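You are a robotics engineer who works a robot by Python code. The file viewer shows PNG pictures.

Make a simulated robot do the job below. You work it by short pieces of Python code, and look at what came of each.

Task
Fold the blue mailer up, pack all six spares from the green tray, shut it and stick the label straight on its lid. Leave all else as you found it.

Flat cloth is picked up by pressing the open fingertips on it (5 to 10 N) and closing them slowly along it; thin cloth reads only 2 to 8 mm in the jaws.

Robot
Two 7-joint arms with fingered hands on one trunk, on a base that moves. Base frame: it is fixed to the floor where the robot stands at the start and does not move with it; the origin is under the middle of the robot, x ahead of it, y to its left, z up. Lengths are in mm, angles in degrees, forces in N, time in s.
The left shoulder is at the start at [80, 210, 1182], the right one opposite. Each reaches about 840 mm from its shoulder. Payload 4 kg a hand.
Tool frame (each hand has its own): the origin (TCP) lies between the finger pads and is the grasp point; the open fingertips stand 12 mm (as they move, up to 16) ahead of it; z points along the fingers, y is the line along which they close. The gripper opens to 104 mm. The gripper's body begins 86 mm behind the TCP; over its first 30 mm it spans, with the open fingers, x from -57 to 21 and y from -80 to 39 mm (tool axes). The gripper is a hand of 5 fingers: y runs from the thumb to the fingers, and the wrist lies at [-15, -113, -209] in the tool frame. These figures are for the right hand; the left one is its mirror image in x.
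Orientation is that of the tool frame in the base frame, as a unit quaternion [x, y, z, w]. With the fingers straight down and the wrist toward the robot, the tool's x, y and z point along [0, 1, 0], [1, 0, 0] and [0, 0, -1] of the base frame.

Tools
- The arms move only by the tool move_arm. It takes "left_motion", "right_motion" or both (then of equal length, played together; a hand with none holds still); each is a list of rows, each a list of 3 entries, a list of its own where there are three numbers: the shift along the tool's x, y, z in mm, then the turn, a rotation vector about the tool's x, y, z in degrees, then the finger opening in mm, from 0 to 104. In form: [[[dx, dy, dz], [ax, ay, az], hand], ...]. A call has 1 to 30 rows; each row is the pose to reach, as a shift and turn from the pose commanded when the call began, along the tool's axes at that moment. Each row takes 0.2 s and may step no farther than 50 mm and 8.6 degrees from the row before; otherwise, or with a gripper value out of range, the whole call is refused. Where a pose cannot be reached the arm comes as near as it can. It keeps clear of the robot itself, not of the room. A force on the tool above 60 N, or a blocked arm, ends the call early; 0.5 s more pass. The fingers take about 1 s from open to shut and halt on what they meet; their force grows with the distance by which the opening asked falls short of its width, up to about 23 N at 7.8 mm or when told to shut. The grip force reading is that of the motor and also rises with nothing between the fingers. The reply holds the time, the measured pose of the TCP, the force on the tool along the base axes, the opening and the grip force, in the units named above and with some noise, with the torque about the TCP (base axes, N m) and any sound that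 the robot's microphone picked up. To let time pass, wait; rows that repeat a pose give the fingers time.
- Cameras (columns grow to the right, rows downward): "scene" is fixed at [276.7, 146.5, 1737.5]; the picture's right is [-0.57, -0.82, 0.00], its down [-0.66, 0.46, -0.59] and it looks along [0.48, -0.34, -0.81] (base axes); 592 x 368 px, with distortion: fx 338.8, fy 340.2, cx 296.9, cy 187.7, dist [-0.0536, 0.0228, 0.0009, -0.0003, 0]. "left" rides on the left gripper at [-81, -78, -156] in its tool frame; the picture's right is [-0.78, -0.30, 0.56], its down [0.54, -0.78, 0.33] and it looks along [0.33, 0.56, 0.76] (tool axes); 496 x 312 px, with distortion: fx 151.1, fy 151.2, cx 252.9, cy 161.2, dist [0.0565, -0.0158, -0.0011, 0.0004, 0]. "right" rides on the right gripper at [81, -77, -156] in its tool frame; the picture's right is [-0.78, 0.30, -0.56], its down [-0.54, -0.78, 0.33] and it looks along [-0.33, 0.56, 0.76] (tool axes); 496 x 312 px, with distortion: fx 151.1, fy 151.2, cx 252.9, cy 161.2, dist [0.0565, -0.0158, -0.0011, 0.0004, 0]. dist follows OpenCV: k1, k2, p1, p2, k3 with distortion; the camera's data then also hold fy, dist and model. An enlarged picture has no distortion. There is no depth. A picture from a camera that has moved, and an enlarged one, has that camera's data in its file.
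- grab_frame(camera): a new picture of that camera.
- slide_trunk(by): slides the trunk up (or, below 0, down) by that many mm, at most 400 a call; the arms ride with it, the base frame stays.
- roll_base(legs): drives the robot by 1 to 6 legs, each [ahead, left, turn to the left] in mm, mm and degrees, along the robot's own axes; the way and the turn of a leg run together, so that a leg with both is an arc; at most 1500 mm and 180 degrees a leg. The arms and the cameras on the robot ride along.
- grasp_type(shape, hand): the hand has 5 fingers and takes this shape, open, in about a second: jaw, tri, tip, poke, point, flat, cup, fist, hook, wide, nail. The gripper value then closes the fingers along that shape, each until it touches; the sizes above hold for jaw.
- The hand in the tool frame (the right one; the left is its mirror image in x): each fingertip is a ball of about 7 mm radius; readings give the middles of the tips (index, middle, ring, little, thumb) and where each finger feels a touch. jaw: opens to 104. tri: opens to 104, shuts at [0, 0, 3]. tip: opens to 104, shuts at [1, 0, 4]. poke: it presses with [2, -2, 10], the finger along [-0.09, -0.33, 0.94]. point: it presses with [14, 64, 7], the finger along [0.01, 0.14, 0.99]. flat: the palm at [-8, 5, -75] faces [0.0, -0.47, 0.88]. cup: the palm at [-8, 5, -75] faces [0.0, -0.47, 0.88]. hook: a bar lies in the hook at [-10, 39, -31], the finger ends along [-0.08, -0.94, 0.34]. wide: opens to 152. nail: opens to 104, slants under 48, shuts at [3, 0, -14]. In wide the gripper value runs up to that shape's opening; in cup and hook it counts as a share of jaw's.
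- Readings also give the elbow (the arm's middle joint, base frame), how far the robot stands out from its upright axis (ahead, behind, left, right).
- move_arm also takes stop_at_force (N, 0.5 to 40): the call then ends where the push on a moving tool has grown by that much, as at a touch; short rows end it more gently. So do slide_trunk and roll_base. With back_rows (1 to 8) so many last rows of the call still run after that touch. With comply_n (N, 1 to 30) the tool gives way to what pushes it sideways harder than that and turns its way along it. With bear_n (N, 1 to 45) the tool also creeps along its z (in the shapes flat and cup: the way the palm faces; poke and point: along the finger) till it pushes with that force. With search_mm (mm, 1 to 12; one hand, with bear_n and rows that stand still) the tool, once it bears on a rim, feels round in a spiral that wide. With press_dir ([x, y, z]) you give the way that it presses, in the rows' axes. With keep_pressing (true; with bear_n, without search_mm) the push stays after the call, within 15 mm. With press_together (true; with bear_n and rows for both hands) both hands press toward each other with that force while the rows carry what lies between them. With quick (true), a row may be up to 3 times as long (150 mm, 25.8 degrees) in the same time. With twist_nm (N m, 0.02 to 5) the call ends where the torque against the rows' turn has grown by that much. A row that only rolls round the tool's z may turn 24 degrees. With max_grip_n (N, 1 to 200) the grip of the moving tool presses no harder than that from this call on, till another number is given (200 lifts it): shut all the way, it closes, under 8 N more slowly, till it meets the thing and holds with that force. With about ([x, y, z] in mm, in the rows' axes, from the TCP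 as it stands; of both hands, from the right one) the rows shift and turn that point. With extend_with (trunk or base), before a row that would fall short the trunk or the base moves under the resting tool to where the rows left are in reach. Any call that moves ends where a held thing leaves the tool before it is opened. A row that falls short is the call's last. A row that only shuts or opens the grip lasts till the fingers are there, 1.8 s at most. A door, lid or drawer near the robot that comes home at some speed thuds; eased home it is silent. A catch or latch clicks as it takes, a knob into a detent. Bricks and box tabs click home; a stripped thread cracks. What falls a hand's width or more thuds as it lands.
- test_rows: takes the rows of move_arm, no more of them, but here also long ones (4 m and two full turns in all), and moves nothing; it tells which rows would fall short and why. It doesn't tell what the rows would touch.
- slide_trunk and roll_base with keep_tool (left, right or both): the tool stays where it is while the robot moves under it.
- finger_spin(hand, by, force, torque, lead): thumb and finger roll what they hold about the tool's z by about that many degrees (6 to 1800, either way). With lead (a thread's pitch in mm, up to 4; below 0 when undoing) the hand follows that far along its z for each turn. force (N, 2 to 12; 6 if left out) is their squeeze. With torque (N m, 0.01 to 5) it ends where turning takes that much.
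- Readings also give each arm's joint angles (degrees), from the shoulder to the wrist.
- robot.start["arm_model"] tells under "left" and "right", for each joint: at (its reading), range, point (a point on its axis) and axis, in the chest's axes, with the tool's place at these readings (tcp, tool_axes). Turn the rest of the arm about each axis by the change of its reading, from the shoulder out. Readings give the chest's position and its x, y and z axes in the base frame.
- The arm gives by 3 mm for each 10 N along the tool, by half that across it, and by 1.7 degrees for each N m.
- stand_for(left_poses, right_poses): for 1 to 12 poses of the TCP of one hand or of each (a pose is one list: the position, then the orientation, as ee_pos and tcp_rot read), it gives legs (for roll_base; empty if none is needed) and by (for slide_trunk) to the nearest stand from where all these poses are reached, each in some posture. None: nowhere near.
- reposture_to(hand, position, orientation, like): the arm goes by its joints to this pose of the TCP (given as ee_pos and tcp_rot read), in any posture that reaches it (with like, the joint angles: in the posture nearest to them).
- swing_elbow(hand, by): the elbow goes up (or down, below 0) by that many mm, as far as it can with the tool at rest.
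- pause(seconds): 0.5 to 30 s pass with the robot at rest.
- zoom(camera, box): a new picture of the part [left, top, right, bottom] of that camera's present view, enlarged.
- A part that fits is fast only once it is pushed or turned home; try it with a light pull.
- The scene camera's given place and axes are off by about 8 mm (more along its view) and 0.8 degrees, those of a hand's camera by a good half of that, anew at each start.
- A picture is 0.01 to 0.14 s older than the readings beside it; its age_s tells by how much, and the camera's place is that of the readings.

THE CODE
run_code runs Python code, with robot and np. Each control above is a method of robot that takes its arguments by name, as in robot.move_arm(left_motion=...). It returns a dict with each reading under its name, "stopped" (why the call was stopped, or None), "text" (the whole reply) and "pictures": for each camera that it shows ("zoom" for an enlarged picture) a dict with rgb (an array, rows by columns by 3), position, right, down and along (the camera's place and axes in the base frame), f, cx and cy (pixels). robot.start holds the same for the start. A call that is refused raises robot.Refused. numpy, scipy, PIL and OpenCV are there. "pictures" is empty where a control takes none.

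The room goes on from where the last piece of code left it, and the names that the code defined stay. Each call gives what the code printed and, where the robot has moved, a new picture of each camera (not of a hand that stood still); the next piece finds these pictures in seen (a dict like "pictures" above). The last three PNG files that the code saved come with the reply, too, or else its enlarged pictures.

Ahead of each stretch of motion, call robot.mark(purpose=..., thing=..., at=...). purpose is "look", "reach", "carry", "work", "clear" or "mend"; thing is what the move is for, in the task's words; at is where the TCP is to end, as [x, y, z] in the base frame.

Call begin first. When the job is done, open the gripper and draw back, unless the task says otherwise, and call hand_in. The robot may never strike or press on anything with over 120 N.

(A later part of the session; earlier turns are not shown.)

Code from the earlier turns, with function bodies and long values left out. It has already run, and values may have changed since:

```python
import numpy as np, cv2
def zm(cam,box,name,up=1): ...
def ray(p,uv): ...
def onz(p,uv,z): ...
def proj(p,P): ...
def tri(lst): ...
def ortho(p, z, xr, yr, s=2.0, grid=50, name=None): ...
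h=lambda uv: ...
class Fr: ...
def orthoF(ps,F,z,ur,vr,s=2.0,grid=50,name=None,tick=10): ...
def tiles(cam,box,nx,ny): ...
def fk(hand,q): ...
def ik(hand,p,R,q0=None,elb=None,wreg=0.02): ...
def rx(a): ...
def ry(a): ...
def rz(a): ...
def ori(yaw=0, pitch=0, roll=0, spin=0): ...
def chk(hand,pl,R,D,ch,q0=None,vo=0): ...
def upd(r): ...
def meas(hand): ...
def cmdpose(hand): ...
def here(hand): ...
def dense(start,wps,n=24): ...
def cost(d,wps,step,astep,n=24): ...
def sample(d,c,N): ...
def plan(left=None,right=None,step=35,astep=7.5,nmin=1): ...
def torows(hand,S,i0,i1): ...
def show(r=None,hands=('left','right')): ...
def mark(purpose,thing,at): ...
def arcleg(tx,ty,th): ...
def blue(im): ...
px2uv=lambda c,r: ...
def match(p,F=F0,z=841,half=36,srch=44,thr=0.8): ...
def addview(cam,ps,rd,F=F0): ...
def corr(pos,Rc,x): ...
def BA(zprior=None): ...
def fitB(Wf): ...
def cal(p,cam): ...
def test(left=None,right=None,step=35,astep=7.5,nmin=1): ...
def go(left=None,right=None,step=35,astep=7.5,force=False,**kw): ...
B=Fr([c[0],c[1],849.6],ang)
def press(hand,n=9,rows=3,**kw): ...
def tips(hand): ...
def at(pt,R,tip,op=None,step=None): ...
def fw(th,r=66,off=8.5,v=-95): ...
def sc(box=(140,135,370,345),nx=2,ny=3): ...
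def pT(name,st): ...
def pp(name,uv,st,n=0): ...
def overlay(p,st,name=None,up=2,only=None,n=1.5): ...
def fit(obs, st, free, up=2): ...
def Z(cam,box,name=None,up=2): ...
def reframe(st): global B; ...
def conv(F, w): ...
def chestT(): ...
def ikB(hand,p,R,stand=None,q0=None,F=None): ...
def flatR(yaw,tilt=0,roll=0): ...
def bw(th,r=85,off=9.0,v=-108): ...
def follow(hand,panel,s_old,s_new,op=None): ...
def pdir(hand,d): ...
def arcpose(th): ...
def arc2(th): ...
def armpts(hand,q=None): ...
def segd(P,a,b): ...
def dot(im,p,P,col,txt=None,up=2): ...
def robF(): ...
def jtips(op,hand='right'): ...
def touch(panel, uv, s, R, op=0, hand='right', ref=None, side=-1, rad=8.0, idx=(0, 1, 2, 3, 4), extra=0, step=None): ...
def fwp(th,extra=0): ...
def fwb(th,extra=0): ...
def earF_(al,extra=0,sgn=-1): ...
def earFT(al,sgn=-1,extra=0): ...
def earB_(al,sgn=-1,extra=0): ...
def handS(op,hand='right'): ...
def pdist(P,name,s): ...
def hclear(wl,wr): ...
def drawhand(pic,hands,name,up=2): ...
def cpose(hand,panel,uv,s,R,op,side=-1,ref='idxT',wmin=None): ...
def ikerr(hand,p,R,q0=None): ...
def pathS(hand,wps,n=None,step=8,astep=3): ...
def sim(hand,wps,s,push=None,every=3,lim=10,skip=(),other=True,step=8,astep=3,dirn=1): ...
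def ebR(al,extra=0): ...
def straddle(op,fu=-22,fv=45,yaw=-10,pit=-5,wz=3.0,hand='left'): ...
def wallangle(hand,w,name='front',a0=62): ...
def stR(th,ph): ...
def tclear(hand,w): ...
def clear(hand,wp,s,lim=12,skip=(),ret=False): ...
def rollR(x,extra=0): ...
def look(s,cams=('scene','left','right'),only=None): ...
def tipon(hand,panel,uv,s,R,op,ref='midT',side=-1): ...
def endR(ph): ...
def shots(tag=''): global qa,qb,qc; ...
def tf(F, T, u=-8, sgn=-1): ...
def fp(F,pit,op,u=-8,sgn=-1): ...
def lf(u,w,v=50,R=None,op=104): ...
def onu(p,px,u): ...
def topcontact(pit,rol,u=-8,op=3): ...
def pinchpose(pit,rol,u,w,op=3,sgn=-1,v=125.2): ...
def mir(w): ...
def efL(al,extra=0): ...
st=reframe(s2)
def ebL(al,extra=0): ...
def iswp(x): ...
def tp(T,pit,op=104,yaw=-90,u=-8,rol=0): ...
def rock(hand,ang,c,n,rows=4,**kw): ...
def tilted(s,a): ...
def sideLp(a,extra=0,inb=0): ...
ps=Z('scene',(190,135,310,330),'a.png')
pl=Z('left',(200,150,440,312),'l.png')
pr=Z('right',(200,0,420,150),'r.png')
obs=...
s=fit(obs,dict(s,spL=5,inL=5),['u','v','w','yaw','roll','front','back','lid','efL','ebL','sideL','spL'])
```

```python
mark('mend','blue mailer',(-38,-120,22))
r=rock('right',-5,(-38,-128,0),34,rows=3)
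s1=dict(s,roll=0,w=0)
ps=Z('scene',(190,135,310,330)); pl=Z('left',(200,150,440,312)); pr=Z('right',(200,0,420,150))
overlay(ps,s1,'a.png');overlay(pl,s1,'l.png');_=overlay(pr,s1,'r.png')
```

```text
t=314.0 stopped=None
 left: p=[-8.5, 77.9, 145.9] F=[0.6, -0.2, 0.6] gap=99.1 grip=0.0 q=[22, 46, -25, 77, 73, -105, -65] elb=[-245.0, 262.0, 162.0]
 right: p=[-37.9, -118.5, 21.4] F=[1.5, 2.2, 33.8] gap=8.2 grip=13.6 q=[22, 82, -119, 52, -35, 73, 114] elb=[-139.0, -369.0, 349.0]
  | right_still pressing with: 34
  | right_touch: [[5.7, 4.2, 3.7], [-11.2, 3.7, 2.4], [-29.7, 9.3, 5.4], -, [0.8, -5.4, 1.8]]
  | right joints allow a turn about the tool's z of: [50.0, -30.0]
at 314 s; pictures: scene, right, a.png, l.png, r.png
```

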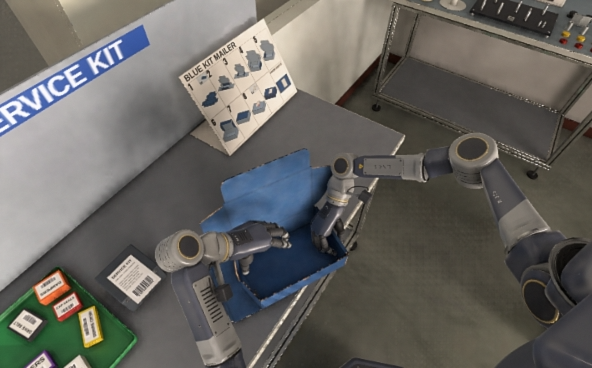

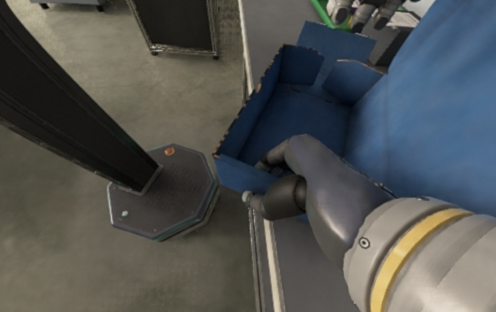

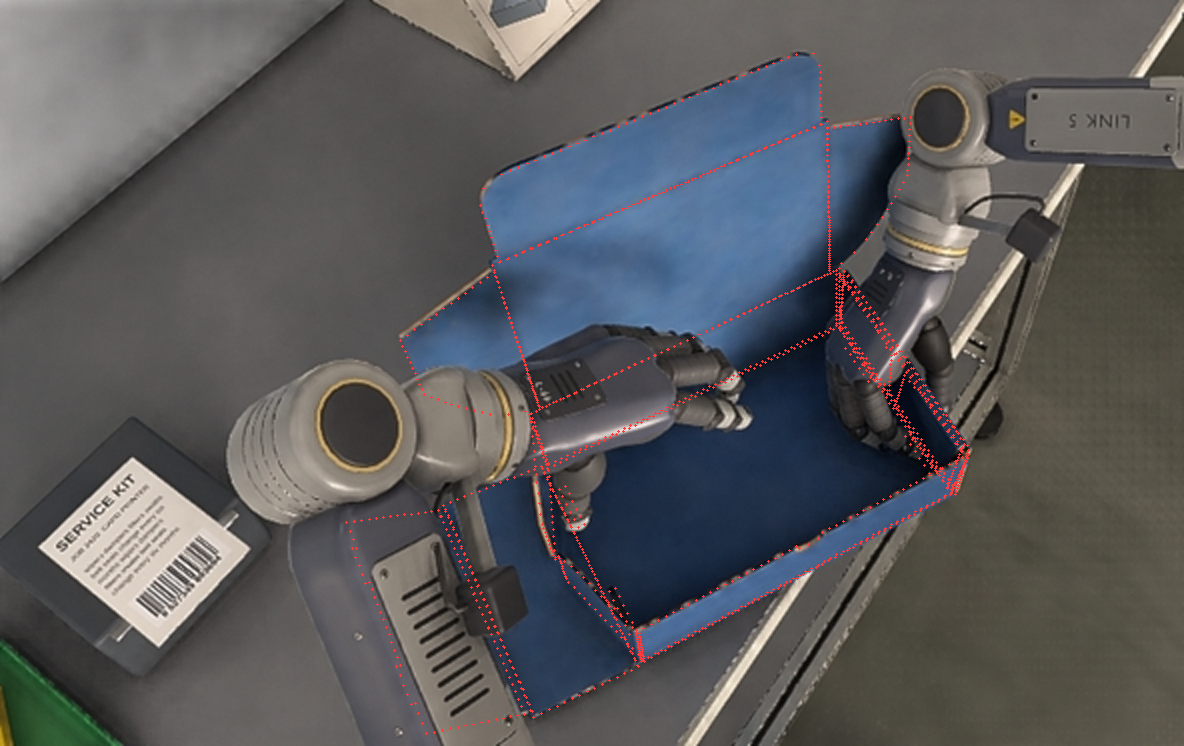

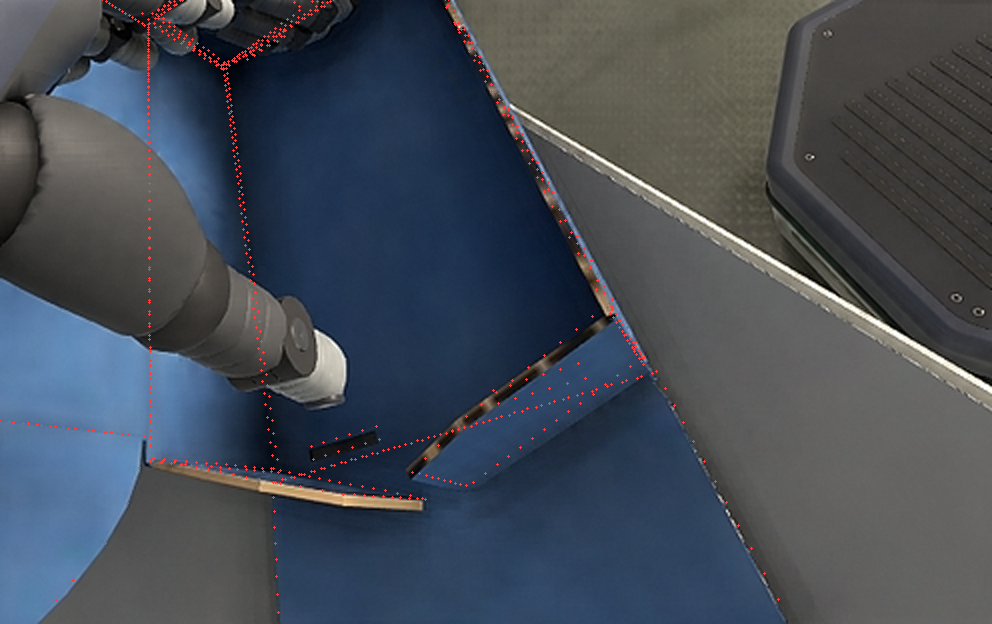

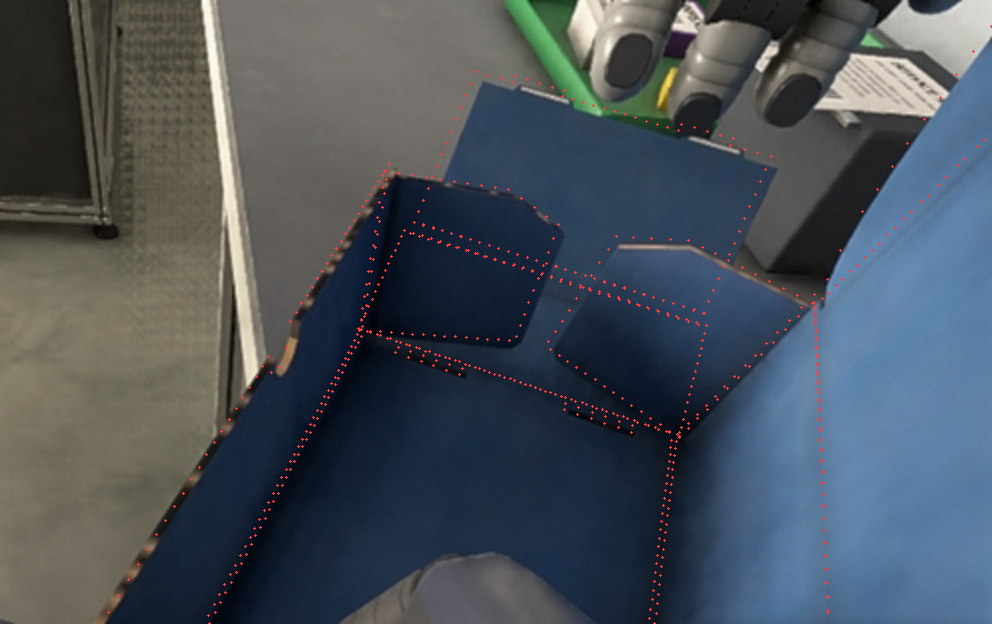

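```python
Bold=B
st=reframe({k:v for k,v in s1.items() if k not in ('roll','w')}); print(st)
def earang(w,s,name,a0):
    S,r,N=handS(w[2],'left'); X=S@w[1].T+w[0]; a=a0
    while a<170:
        d=pdist(X,name,dict(s,**{name:a}))[0]-r
        if d.min()>-0.2: break
        a+=0.5
    i=d.argmin(); return a,str(N[i]),pdist(X,name,dict(s,**{name:a}))[1][i].round(0).tolist()
def simears(wps,s,every=2):
    (P,Q,O),N=pathS('left',wps,step=5,astep=3); s=dict(s)
    for i in range(N):
        w=(P[i],Q[i].as_matrix(),O[i]); a=earang(w,s,'efL',s['efL']); b=earang(w,s,'ebL',s['ebL']); s['efL']=a[0]; s['ebL']=b[0]
        if i%every==0 or i==N-1: print(i,P[i].round(0).astype(int).tolist(),round(O[i]),a,b,{k:v[:2] for k,v in clear('left',w,s,8,('efL','ebL')).items()})
R0=ori(-5,2)
wpH=[(np.array([-8,140,135.]),ori(-55,10),70),(np.array([-4,178,92.]),ori(-22,5),34),(np.array([-2,176,45.]),R0,16),(np.array([-2,150,27.]),R0,16),(np.array([-2,110,21.]),R0,26),(np.array([-2,86,21.]),R0,46),(np.array([-2,80,21.]),R0,58)]
simears(wpH,st,3)
print(test(left=wpH,step=25,astep=7))
```

```text
{'front': 85.9, 'back': 84.6, 'ebL': 71.5, 'ebR': 90, 'lid': -0.8, 'efL': 72.4, 'efR': 90, 'sideR': 90, 'spR': 90, 'inR': 90, 'sideL': 9.9, 'spL': 26.6, 'inL': 5}
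0 [-16, 80, 145] 101 (72.4, 'thbT', [-150.0, 177.0]) (71.5, 'thbT', [139.0, 202.0]) {}
3 [-14, 95, 143] 94 (72.4, 'thbT', [-150.0, 177.0]) (71.5, 'thbT', [139.0, 202.0]) {}
6 [-12, 109, 140] 86 (72.4, 'thbT', [-150.0, 177.0]) (71.5, 'thbT', [139.0, 202.0]) {}
9 [-10, 124, 138] 79 (72.4, 'thbT', [-150.0, 177.0]) (71.5, 'thbT', [139.0, 202.0]) {}
12 [-8, 138, 135] 71 (72.4, 'thbT', [-150.0, 177.0]) (71.5, 'rngT', [151.0, 171.0]) {}
15 [-7, 149, 125] 62 (72.4, 'thbT', [-150.0, 177.0]) (71.5, 'midT', [150.0, 177.0]) {}
18 [-6, 158, 114] 53 (72.4, 'thbT', [-149.0, 180.0]) (71.5, 'midT', [150.0, 177.0]) {}
21 [-5, 168, 103] 43 (72.4, 'thbT', [-147.0, 185.0]) (71.5, 'idxT', [145.0, 188.0]) {}
24 [-4, 178, 92] 34 (72.4, 'idxT', [-139.0, 202.0]) (71.5, 'idxT', [142.0, 196.0]) {}
27 [-3, 177, 77] 28 (72.4, 'idxT', [-139.0, 202.0]) (71.5, 'idxT', [139.0, 202.0]) {}
30 [-3, 177, 62] 23 (72.4, 'idxT', [-132.0, 202.0]) (71.5, 'idx2', [139.0, 202.0]) {}
33 [-2, 176, 47] 17 (72.4, 'thbT', [-119.0, 202.0]) (71.5, 'idx1', [139.0, 201.0]) {}
36 [-2, 166, 38] 16 (72.4, 'thbT', [-110.0, 200.0]) (73.0, 'idx1', [142.0, 196.0]) {}
39 [-2, 153, 29] 16 (72.9, 'thbT', [-101.0, 196.0]) (84.0, 'idx0', [144.0, 192.0]) {}
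42 [-2, 139, 25] 19 (87.9, 'thb1', [-151.0, 173.0]) (96.5, 'idx0', [141.0, 189.0]) {'sideL': (7.9, 'midT')}
45 [-2, 125, 23] 22 (107.4, 'thb1', [-151.0, 169.0]) (109.5, 'idx0', [133.0, 187.0]) {}
48 [-2, 110, 21] 26 (125.4, 'thb1', [-151.0, 171.0]) (122.0, 'idx0', [131.0, 190.0]) {'base': (6.7, 'thbT')}
51 [-2, 95, 21] 39 (139.4, 'thb1', [-151.0, 177.0]) (134.0, 'idx0', [133.0, 195.0]) {'base': (6.6, 'thbT')}
54 [-2, 80, 21] 58 (150.9, 'thb1', [-148.0, 183.0]) (145.5, 'idx1', [111.0, 199.0]) {'base': (6.5, 'thbT')}
(True, '17 rows: every row is in reach')
at 314 s; pictures: scene
```

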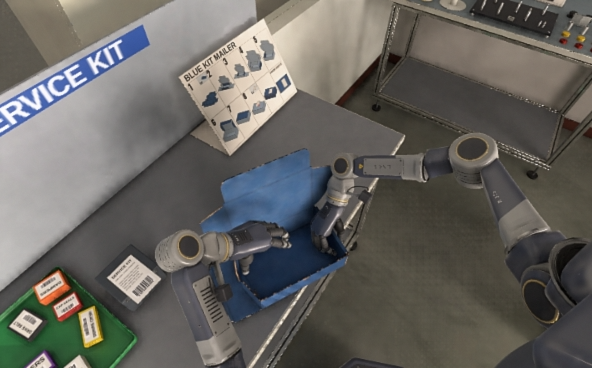

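```python
wpH=[(np.array([-8,140,135.]),ori(-55,10),70),(np.array([-4,176,95.]),ori(-22,5),34),(np.array([-1,177,48.]),R0,18),(np.array([0,150,28.]),R0,18,16),(np.array([1,112,21.]),R0,30,14),(np.array([1,90,21.]),R0,48,10),(np.array([1,84,21.]),R0,58,8)]
simears(wpH,st,100)
mark('mend','blue mailer left ears',wpH[-1][0]); r=go(left=wpH,step=25,astep=7,hold=1)
s=dict(st,efL=146,ebL=146)
ps=Z('scene',(190,135,310,330)); pl=Z('left',(150,80,400,280)); pr=Z('right',(220,20,420,150))
overlay(ps,s,'a.png');overlay(pl,s,'l.png');_=overlay(pr,s,'r.png')
```

```text
0 [-16, 80, 145] 101 (72.4, 'thbT', [-150.0, 177.0]) (71.5, 'thbT', [139.0, 202.0]) {}
41 [1, 84, 21] 58 (146.4, 'thb1', [-148.0, 182.0]) (145.5, 'idx1', [111.0, 194.0]) {'base': (6.5, 'thbT')}
t=318.6 stopped=None
 left: p=[2.8, 83.5, 19.6] F=[0.3, 0.9, 0.2] gap=49.8 grip=13.2 q=[16, 18, -33, 98, 4, -74, 10] elb=[-375.0, 183.0, 91.0]
 right: p=[-36.3, -122.5, 21.4] F=[2.3, 2.0, 34.1] gap=8.2 grip=14.0 q=[22, 82, -119, 52, -35, 73, 114] elb=[-127.0, -376.0, 347.0]
  | left_touch: [-, [6.9, 62.0, -34.9], -, -, [-9.2, -49.8, -52.4]]
  | right_still pressing with: 34
  | right_touch: [[6.7, 4.2, 3.8], [-10.9, 3.9, 3.2], [-30.0, 8.7, 3.8], -, [1.3, -6.5, 2.1]]
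  | left joints allow a turn about the tool's z of: [190.0, -180.0]
at 319 s; pictures: scene, left, a.png, l.png, r.png
```

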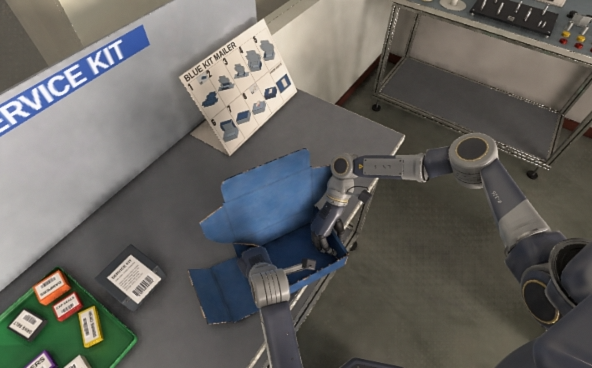

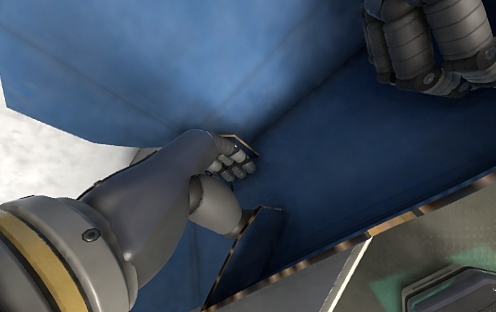

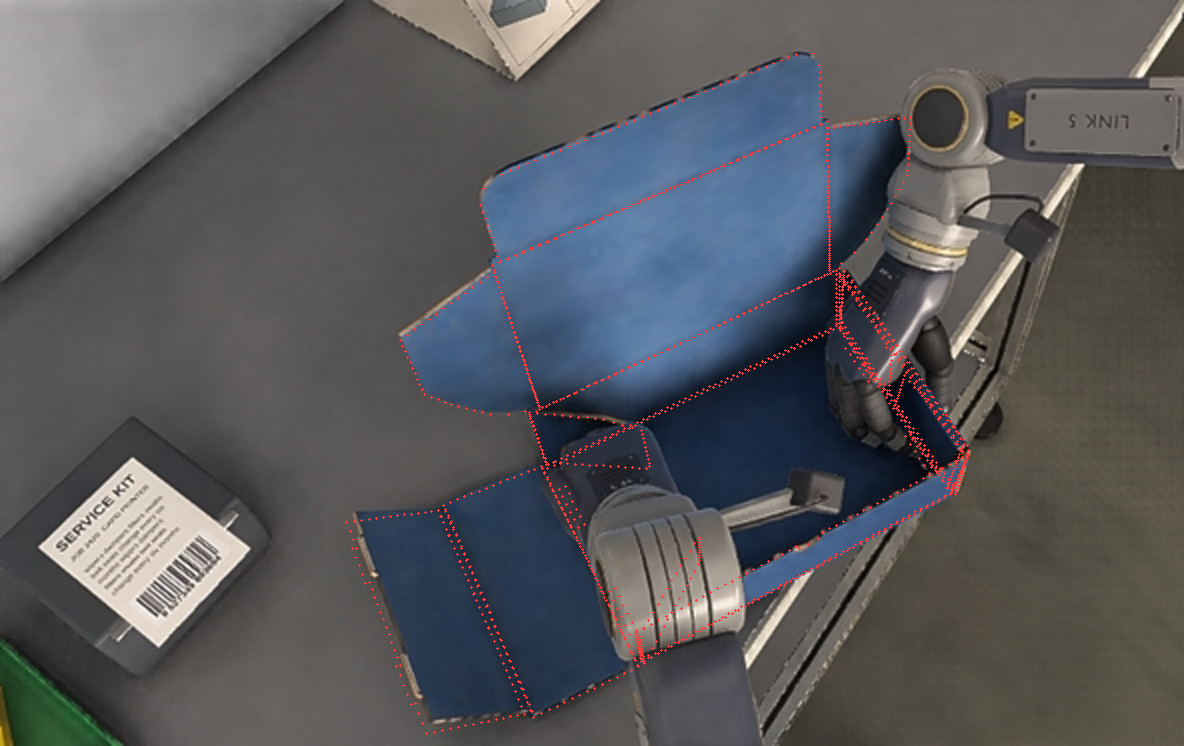

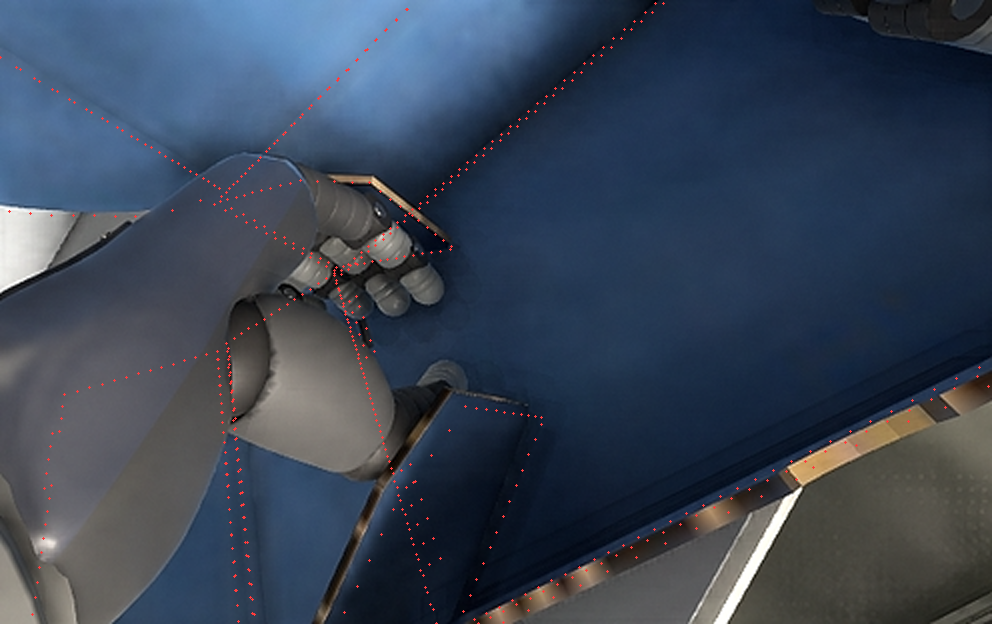

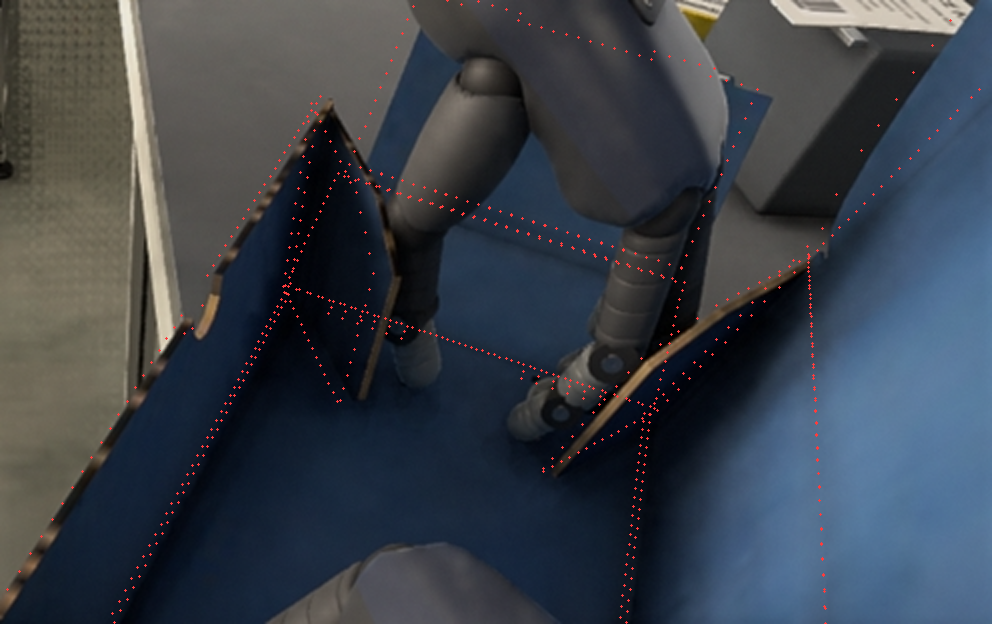

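```python
obs=[(pl,(448,390),'efL',(-138.7,202.5)),(pl,(528,405),'efL',(-87.5,202.5)),(pl,(451,247),'ebL',(138.7,202.5)),(pl,(373,179),'ebL',(150.5,177)),
(pr,(361,399),'efL',(-87.5,202.5)),(pr,(398,275),'efL',(-138.7,202.5)),(pr,(329,104),'front',(-156.4,125)),(pr,(557,474),'ebL',(87.5,202.5)),(pr,(811,258),'ebL',(154.3,125))]
s2=fit(obs,s,['efL','ebL','front','back'])
r=upd(robot.pause(seconds=0.5)) if False else None
print(tips('left'))
```

```text
{'efL': 141.3, 'ebL': 150.3, 'front': 88.2, 'back': 85.9} res [ 1.2  1.2 38.3 25.8  2.   0.7  2.   2.6  2.9]
[[ 35.7  75.1  17.2]
 [ 35.5  91.8  17.4]
 [ 40.9 106.6  21.4]
 [ 45.2 122.6  32.7]
 [-26.5  85.8  16.3]]
at 319 s; pictures: none, as the robot has not moved
```

```python
st.update(front=88,back=86,efL=83,ebL=86,sideL=10,spL=20,inL=15)
def outer(a,r,off=9.3):
    c,s_=np.cos(np.radians(a)),np.sin(np.radians(a)); return (128.5+r*c+off*s_,1.5+r*s_-off*c)
for a,r_,pit,yaw in [(25,80,47,-76),(40,76,46,-80),(55,72,48,-84),(70,68,52,-88),(90,64,58,-90),(90,64,62,-90),(90,64,62,-84)]:
    w=tp(outer(a,r_),pit,yaw=yaw,u=-6); s=dict(st,sideL=a); e=ikerr('left',w[0],w[1]); T=jtips(104,'left')@w[1].T+w[0]
    print(a,pit,w[0].round(0),'T',T[4].round(0),'F',T[1].round(0),'edge',pp('inL',(0,282.7),s).round(0),np.round(e[:3],1),e[3].round(0).astype(int).tolist(),{k:v[:3] for k,v in clear('left',w,s,12).items()})
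for T in [(275,24),(250,20),(235,17),(225,15),(215,17)]:
    w=tp(T,47,yaw=-74,u=-6); e=ikerr('left',w[0],w[1]); print(T,np.round(e[:3],1),{k:v[:3] for k,v in clear('left',w,st,12).items()})
print(pp('inL',(0,282.7),st),pp('sideL',(0,203.5),st))
```

```text
25 47 [  4. 167.  72.] T [ -6. 205.  27.] F [ 25. 127. 113.] edge [  0. 237. 101.] [ 0.  0. 20.] [43, 43, -40, 46, 110, -95, -98] {'sideL': (1.3, 'thbT', [-6.0, 204.0]), 'spL': (0.3, 'thb3', [-7.0, 210.0]), 'inL': (-4.4, 'thb0', [-24.0, 281.0])}
40 46 [  1. 153.  88.] T [ -6. 193.  43.] F [ 19. 112. 127.] edge [  0. 208. 126.] [ 0.   0.  19.4] [42, 45, -44, 48, 112, -96, -96] {'sideL': (0.1, 'thbT', [-6.0, 204.0]), 'spL': (0.1, 'thbT', [-6.0, 204.0]), 'inL': (0.7, 'thb3', [-7.0, 210.0])}
55 48 [ -2. 139. 101.] T [ -6. 177.  55.] F [ 13.  98. 142.] edge [  0. 173. 142.] [ 0.   0.  17.4] [40, 47, -45, 46, 116, -98, -96] {'sideL': (0.0, 'thbT', [-6.0, 200.0]), 'spL': (0.5, 'thbT', [-6.0, 204.0]), 'inL': (2.6, 'thb3', [-7.0, 210.0])}
70 52 [ -5. 125. 111.] T [ -6. 160.  62.] F [  8.  86. 155.] edge [  0. 135. 149.] [ 0.   0.  14.3] [37, 49, -46, 42, 120, -101, -98] {'sideL': (0.0, 'thbT', [-6.0, 196.0]), 'spL': (2.1, 'thb3', [-6.0, 204.0]), 'inL': (6.1, 'thb3', [-6.0, 210.0])}
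90 58 [ -6. 108. 117.] T [ -6. 138.  66.] F [  5.  73. 165.] edge [  0.  84. 142.] [ 0.   0.  11.7] [33, 48, -43, 38, 124, -103, -100] {'efL': (-4.2, 'thbT', [-139.0, 202.0]), 'ebL': (6.7, 'thbT', [139.0, 202.0]), 'sideL': (-0.0, 'thbT', [-6.0, 192.0]), 'spL': (5.1, 'thbT', [-6.0, 204.0]), 'inL': (10.8, 'thb3', [-6.0, 210.0])}
90 62 [ -6. 111. 119.] T [ -6. 138.  66.] F [  5.  80. 170.] edge [  0.  84. 142.] [0.  0.  9.1] [32, 48, -41, 34, 126, -106, -102] {'efL': (-4.2, 'thbT', [-139.0, 202.0]), 'ebL': (6.7, 'thbT', [139.0, 202.0]), 'sideL': (-0.0, 'thbT', [-6.0, 192.0]), 'spL': (5.1, 'thbT', [-6.0, 204.0]), 'inL': (10.8, 'thbT', [-6.0, 210.0])}
90 62 [ -3. 112. 119.] T [ -6. 138.  66.] F [ 11.  82. 170.] edge [  0.  84. 142.] [ 0.   0.  14.4] [35, 43, -37, 43, 121, -101, -98] {'efL': (-4.2, 'thbT', [-139.0, 202.0]), 'ebL': (6.7, 'thbT', [139.0, 202.0]), 'sideL': (-0.0, 'thbT', [-6.0, 192.0]), 'spL': (5.1, 'thbT', [-6.0, 204.0]), 'inL': (10.8, 'thbT', [-6.0, 210.0])}
(275, 24) [ 0.   0.  13.9] {}
(250, 20) [ 0.   0.  16.8] {'inL': (10.4, 'thb2', [-18.0, 283.0])}
(235, 17) [ 0.   0.  18.3] {'inL': (-2.3, 'thb1', [-22.0, 283.0]), 'table': (9.2, 'thbT')}
(225, 15) [ 0.   0.  19.2] {'spL': (8.3, 'thbT', [-6.0, 210.0]), 'inL': (-10.9, 'thb1', [-22.0, 282.0]), 'table': (7.2, 'thbT')}
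(215, 17) [ 0.   0.  20.2] {'sideL': (3.6, 'thbT', [-6.0, 204.0]), 'spL': (-1.8, 'thbT', [-6.0, 210.0]), 'inL': (-11.8, 'thb2', [-17.0, 258.0]), 'table': (9.2, 'thbT')}
[  0.         259.31695028  69.28382971] [  0.         202.36058148  14.52361333]
at 319 s; pictures: none, as the robot has not moved
```

```python
wpI=[(np.array([-1.5,82,20.5]),R0,65,6),(np.array([0,100,21.]),R0,44,10),(np.array([0,130,24.]),R0,22,12),(np.array([-1,162,42.]),R0,22,16),
 (np.array([-3,190,92.]),ori(-22,12),50),tp((272,88),30,op=86,yaw=-52,u=-14),tp((292,58),42,yaw=-68,u=-8),tp((280,28),46,yaw=-73,u=-6),tp((250,19),47,yaw=-74,u=-6)]
sim('left',wpI[3:],st,every=4,lim=10)
print(test(left=wpI,step=28,astep=7))
```

```text
0 [2, 99, 24] 51  {'base': (9.4, 'thbT', [-31.0, 101.0]), 'ebL': (-5.9, 'rng0', [151.0, 175.0])} 
4 [-1, 158, 41] 24  {'ebL': (8.8, 'idx1', [146.0, 187.0])} 
8 [-2, 176, 68] 36  {} 
12 [-2, 192, 93] 51  {} 
16 [3, 208, 101] 63  {} 
20 [8, 224, 108] 75  {} 
24 [12, 239, 114] 87  {} 
28 [10, 247, 105] 98  {} 
32 [7, 247, 88] 104  {} 
36 [5, 227, 68] 104  {} 
38 [5, 212, 64] 104  {} 
(True, '21 rows: every row is in reach')
at 319 s; pictures: scene
```

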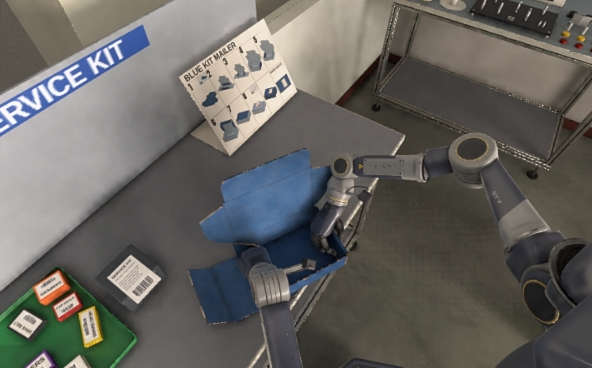

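```python
mark('mend','blue mailer left ears',wpI[0][0]); r=go(left=[(np.array([-2,82,20.5]),R0,65)],step=4,hold=1)
mark('mend','blue mailer left side wall',wpI[-1][0]); r=go(left=wpI[1:],step=28,astep=7)
ps=Z('scene',(190,135,310,330)); pl=Z('left',(150,80,400,280)); pr=Z('right',(220,20,420,150))
overlay(ps,st,'a.png');overlay(pl,st,'l.png');_=overlay(pr,st,'r.png'); print(tips('left'))
```

```text
t=320.2 stopped=None
 left: p=[-2.7, 83.5, 21.4] F=[0.1, 0.1, -0.1] gap=67.7 grip=2.4 q=[16, 17, -33, 99, 3, -75, 10] elb=[-379.0, 180.0, 89.0]
 right: p=[-36.3, -122.5, 21.4] F=[2.9, 2.1, 34.6] gap=8.2 grip=13.8 q=[22, 82, -119, 52, -35, 73, 114] elb=[-127.0, -376.0, 347.0]
  | left_touch: [-, [6.7, 65.7, -36.9], -, -, [-5.4, -54.2, -18.6]]
  | right_still pressing with: 34
  | right_touch: [[6.3, 3.3, 4.0], [-10.6, 4.0, 3.1], [-29.9, 7.9, 4.7], -, [0.9, -6.2, 2.1]]
  | left joints allow a turn about the tool's z of: [190.0, -180.0]
t=324.7 stopped=None
 left: p=[2.9, 212.0, 63.2] F=[0.2, -0.6, 0.4] gap=100.5 grip=0.0 q=[37, 43, -14, 38, 91, -105, -101] elb=[-300.0, 277.0, 152.0]
 right: p=[-36.3, -122.3, 21.3] F=[2.3, 0.8, 35.8] gap=8.2 grip=13.5 q=[22, 82, -119, 52, -35, 73, 114] elb=[-126.0, -377.0, 351.0]
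  | right_still pressing with: 34
  | right_touch: [[7.0, 4.2, 3.5], [-10.8, 4.1, 2.5], [-28.9, 8.0, 4.1], [-46.2, 16.7, -4.9], [1.5, -5.7, 1.4]]
  | left joints allow a turn about the tool's z of: [30.0, -270.0]
[[  9.4 170.5 104. ]
 [ 25.7 174.2 104.4]
 [ 41.2 179.7 106.3]
 [ 50.3 201.2 116.1]
 [ -8.2 249.5  18.3]]
at 325 s; pictures: scene, left, a.png, l.png, r.png
```

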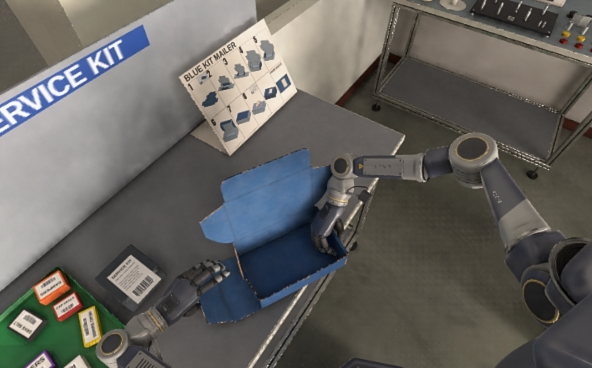

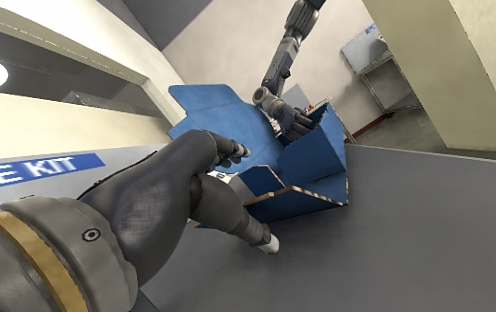

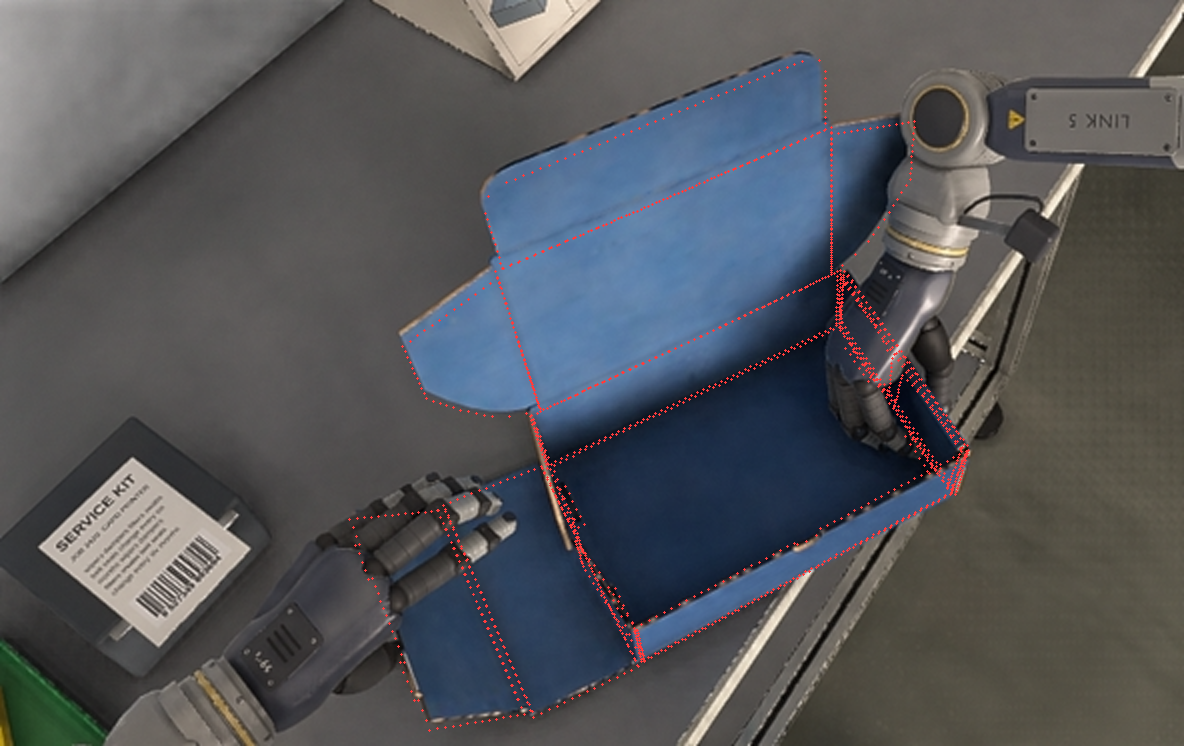

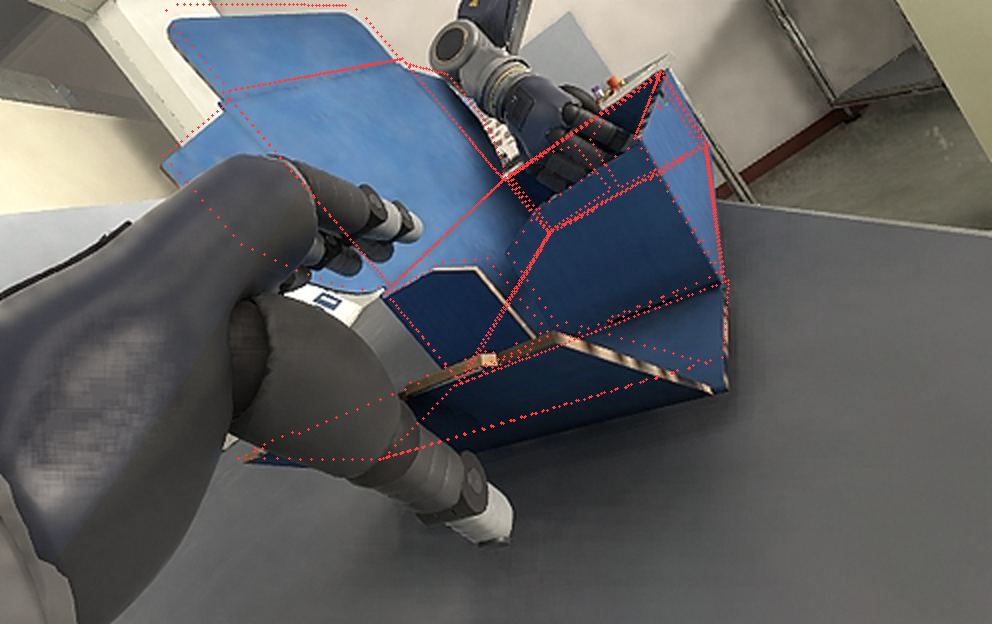

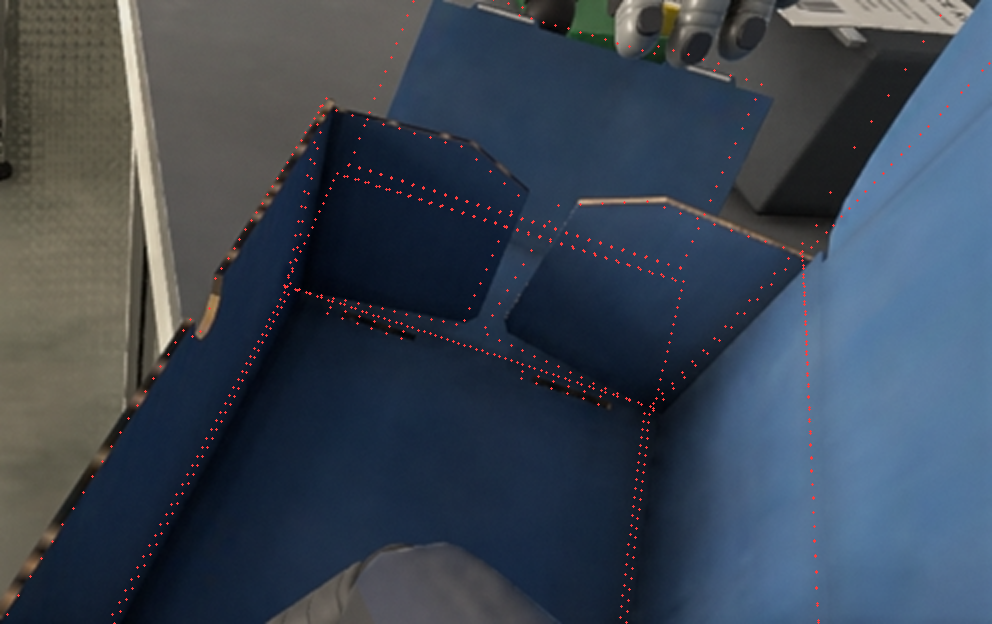

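```python
obs=[(pl,(726,388),'sideL',(-82.7,203.5)),(pl,(556,338),'inL',(-76,282.7)),(pl,(722,287),'base',(-81.3,127)),(pl,(638,142),'front',(-156.4,125)),(pl,(478,268),'ebL',(138.7,202.5)),(pl,(432,270),'ebL',(150.5,177)),(pl,(385,294),'back',(156.4,125)),
(ps,(569,549),'ebL',(87.5,202.5)),(ps,(429,720),'inL',(-76,282.7)),(ps,(531,712),'sideL',(-82.7,203.5)),(ps,(641,660),'base',(-81.3,127)),(ps,(400,333),'flL',(286,183)),(ps,(493,261),'lid',(316,117)),(ps,(636,628),'front',(-156.4,125)),(ps,(582,555),'efL',(-138.7,202.5)),
(pr,(527,189),'efL',(-138.7,202.5)),(pr,(578,203),'ebL',(138.7,202.5)),(pr,(433,1),'inL',(-76,282.7)),(pr,(772,99),'inL',(76,282.7))]
s2=fit(obs,st,['u','v','efL','ebL','front','back','lid','sideL','spL'])
st=reframe(s2)
wpJ=[tp((228,15),47,yaw=-74,u=-6),tp((214,18),47,yaw=-75,u=-6),tp(outer(25,80),47,yaw=-76,u=-6),tp(outer(40,76),46,yaw=-80,u=-6),tp(outer(55,72),48,yaw=-83,u=-6),tp(outer(70,68),52,yaw=-85,u=-6),tp((134,66),58,yaw=-86,u=-6)]
print(test(left=wpJ,step=10,astep=4))
```

```text
{'u': 5.0, 'v': -1.3, 'efL': 81.9, 'ebL': 80.0, 'front': 84.7, 'back': 86.5, 'lid': -2.8, 'sideL': 6.1, 'spL': 26.0} res [ 4.6  0.5  3.5  2.4  1.6  0.6  2.6  0.5  1.8  0.7  3.2  1.2  0.9  0.5
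 13.   1.8  1.6  3.4  2. ]
(True, '14 rows: every row is in reach')
at 325 s; pictures: scene
```

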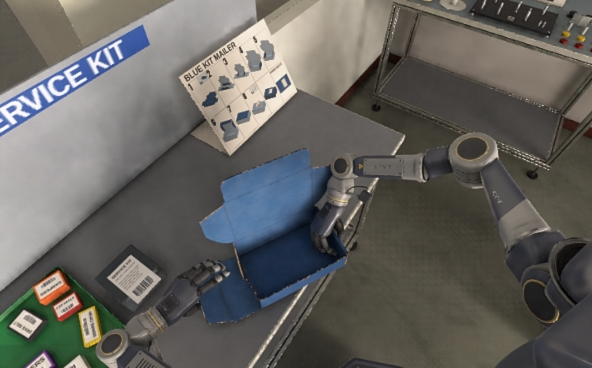

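```python
mark('work','blue mailer left side wall',wpJ[4][0]); r=go(left=wpJ[:5],step=10,astep=4)
s=dict(st,sideL=53,efL=87,ebL=87)
ps=Z('scene',(190,135,310,330)); pl=Z('left',(150,80,400,280)); pr=Z('right',(200,0,420,150))
overlay(ps,s,'a.png');overlay(pl,s,'l.png');_=overlay(pr,s,'r.png'); print(tips('left'))
```

```text
t=327.2 stopped=None
 left: p=[-1.4, 139.7, 101.6] F=[0.4, 2.4, -1.1] gap=98.2 grip=0.0 q=[28, 43, -14, 47, 93, -106, -93] elb=[-290.0, 256.0, 147.0]
 right: p=[-41.3, -121.1, 21.3] F=[1.7, 2.3, 35.3] gap=8.2 grip=14.1 q=[22, 82, -119, 52, -35, 73, 114] elb=[-133.0, -377.0, 348.0]
  | left_touch: [-, -, -, -, [-1.8, -47.8, 3.7]]
  | right_still pressing with: 34
  | right_touch: [[6.2, 3.6, 4.4], [-10.6, 3.7, 3.3], [-30.6, 8.2, 3.9], [-46.7, 16.4, -6.1], [1.0, -6.8, 2.5]]
  | left joints allow a turn about the tool's z of: [40.0, -270.0]
[[ -2.1  97.3 142. ]
 [ 14.7  98.1 142.4]
 [ 30.9 100.8 144.2]
 [ 44.  120.4 155.3]
 [ -6.7 174.4  60. ]]
at 327 s; pictures: scene, left, a.png, l.png, r.png
```

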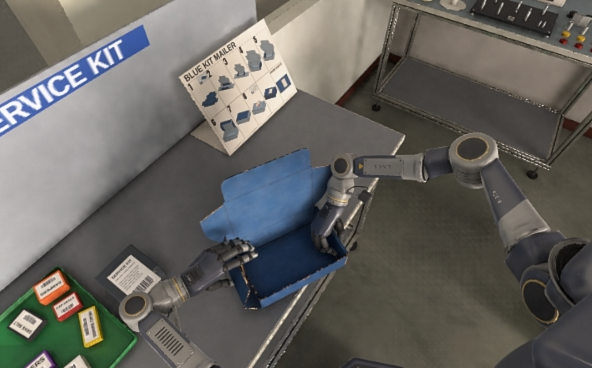

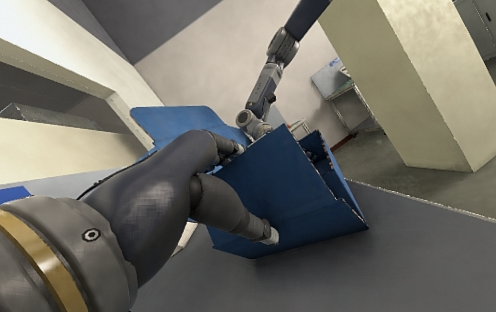

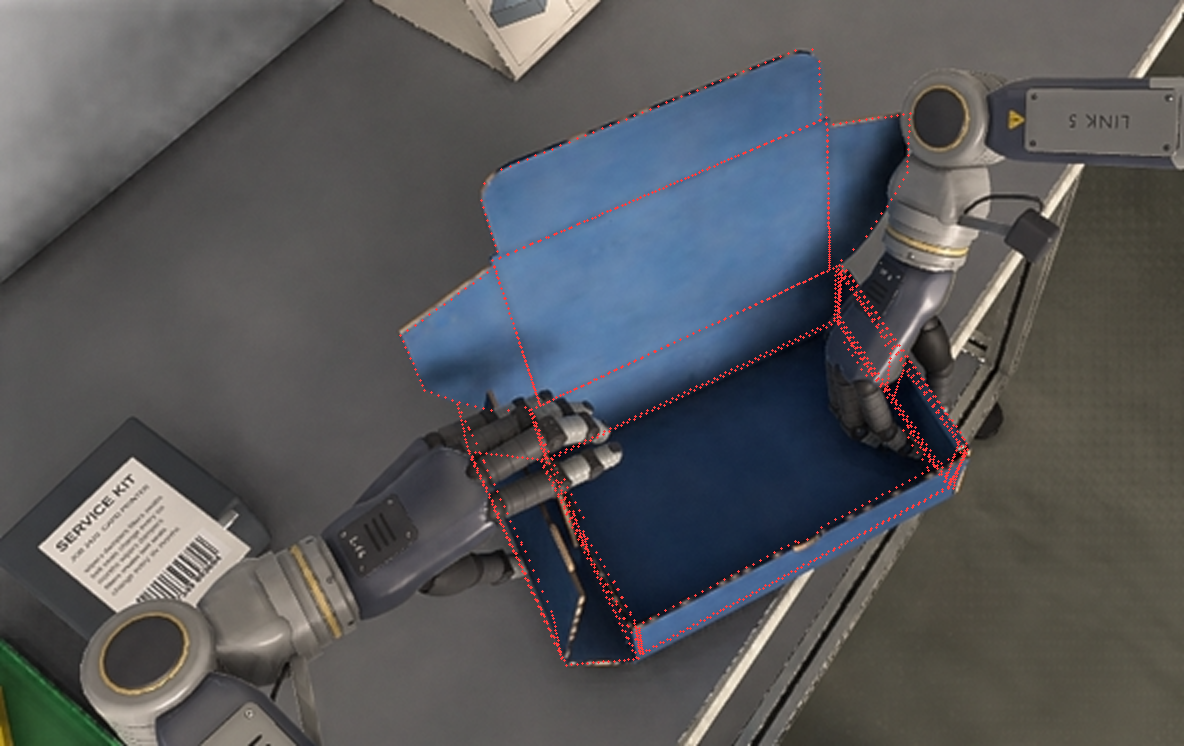

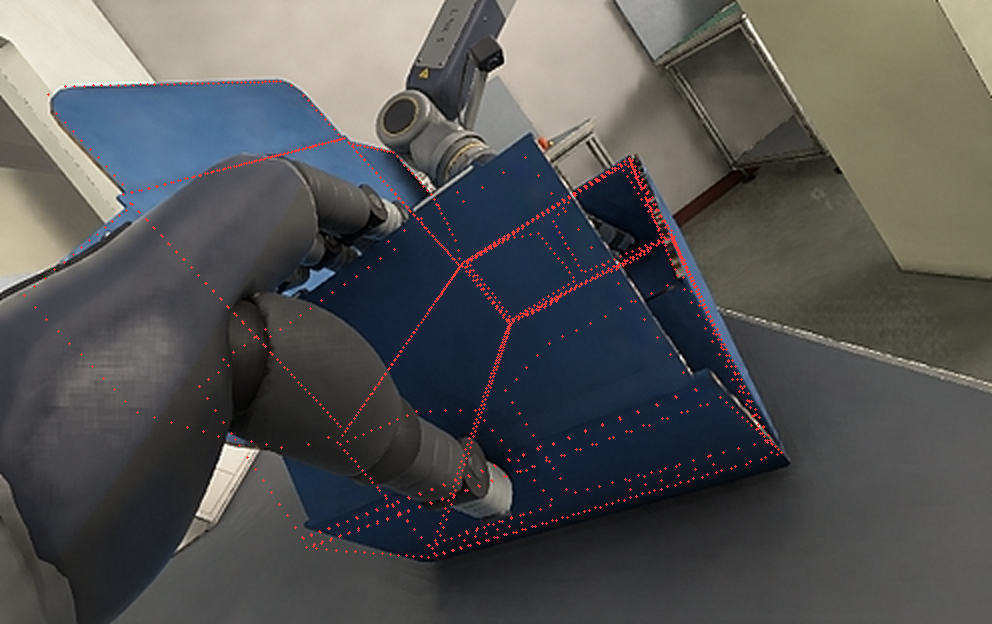

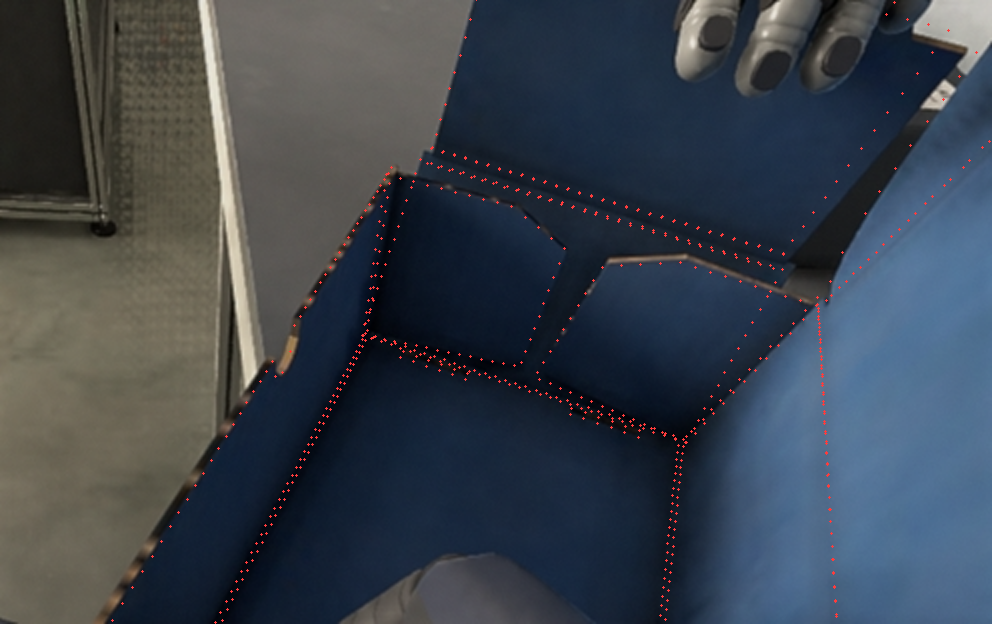

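```python
wpK=[tp(outer(72,65),53,yaw=-85,u=-6),tp((134,61),59,yaw=-86,u=-6)]
mark('work','blue mailer left side wall',wpK[-1][0]); r=go(left=wpK,step=12,astep=4)
s=dict(st,sideL=90,efL=90,ebL=90,spL=30,inL=18)
ps=Z('scene',(190,135,310,330)); pl=Z('left',(150,80,400,280)); pr=Z('right',(200,0,420,150))
overlay(ps,s,'a.png');overlay(pl,s,'l.png');_=overlay(pr,s,'r.png'); print(tips('left'))
```

```text
t=328.7 stopped=None
 left: p=[-2.5, 107.9, 113.4] F=[0.4, 3.7, 1.8] gap=103.5 grip=0.1 q=[23, 42, -11, 41, 101, -108, -96] elb=[-284.0, 237.0, 145.0]
 right: p=[-41.3, -121.0, 21.4] F=[1.4, 0.4, 32.4] gap=8.2 grip=13.6 q=[22, 82, -119, 52, -35, 73, 114] elb=[-132.0, -378.0, 349.0]
  | left_touch: [-, -, -, -, [-0.6, -58.3, 6.0]]
  | right_still pressing with: 34
  | right_touch: [[6.3, 3.8, 3.5], [-11.0, 3.9, 3.2], [-30.1, 8.1, 4.6], [-45.3, 16.8, -4.7], [0.8, -5.6, 1.7]]
  | left joints allow a turn about the tool's z of: [20.0, -260.0]
[[ -5.9  75.4 162. ]
 [ 10.8  75.5 162.6]
 [ 27.1  77.9 164.3]
 [ 40.9  98.8 171.3]
 [ -4.2 138.   60. ]]
at 329 s; pictures: scene, left, a.png, l.png, r.png
```

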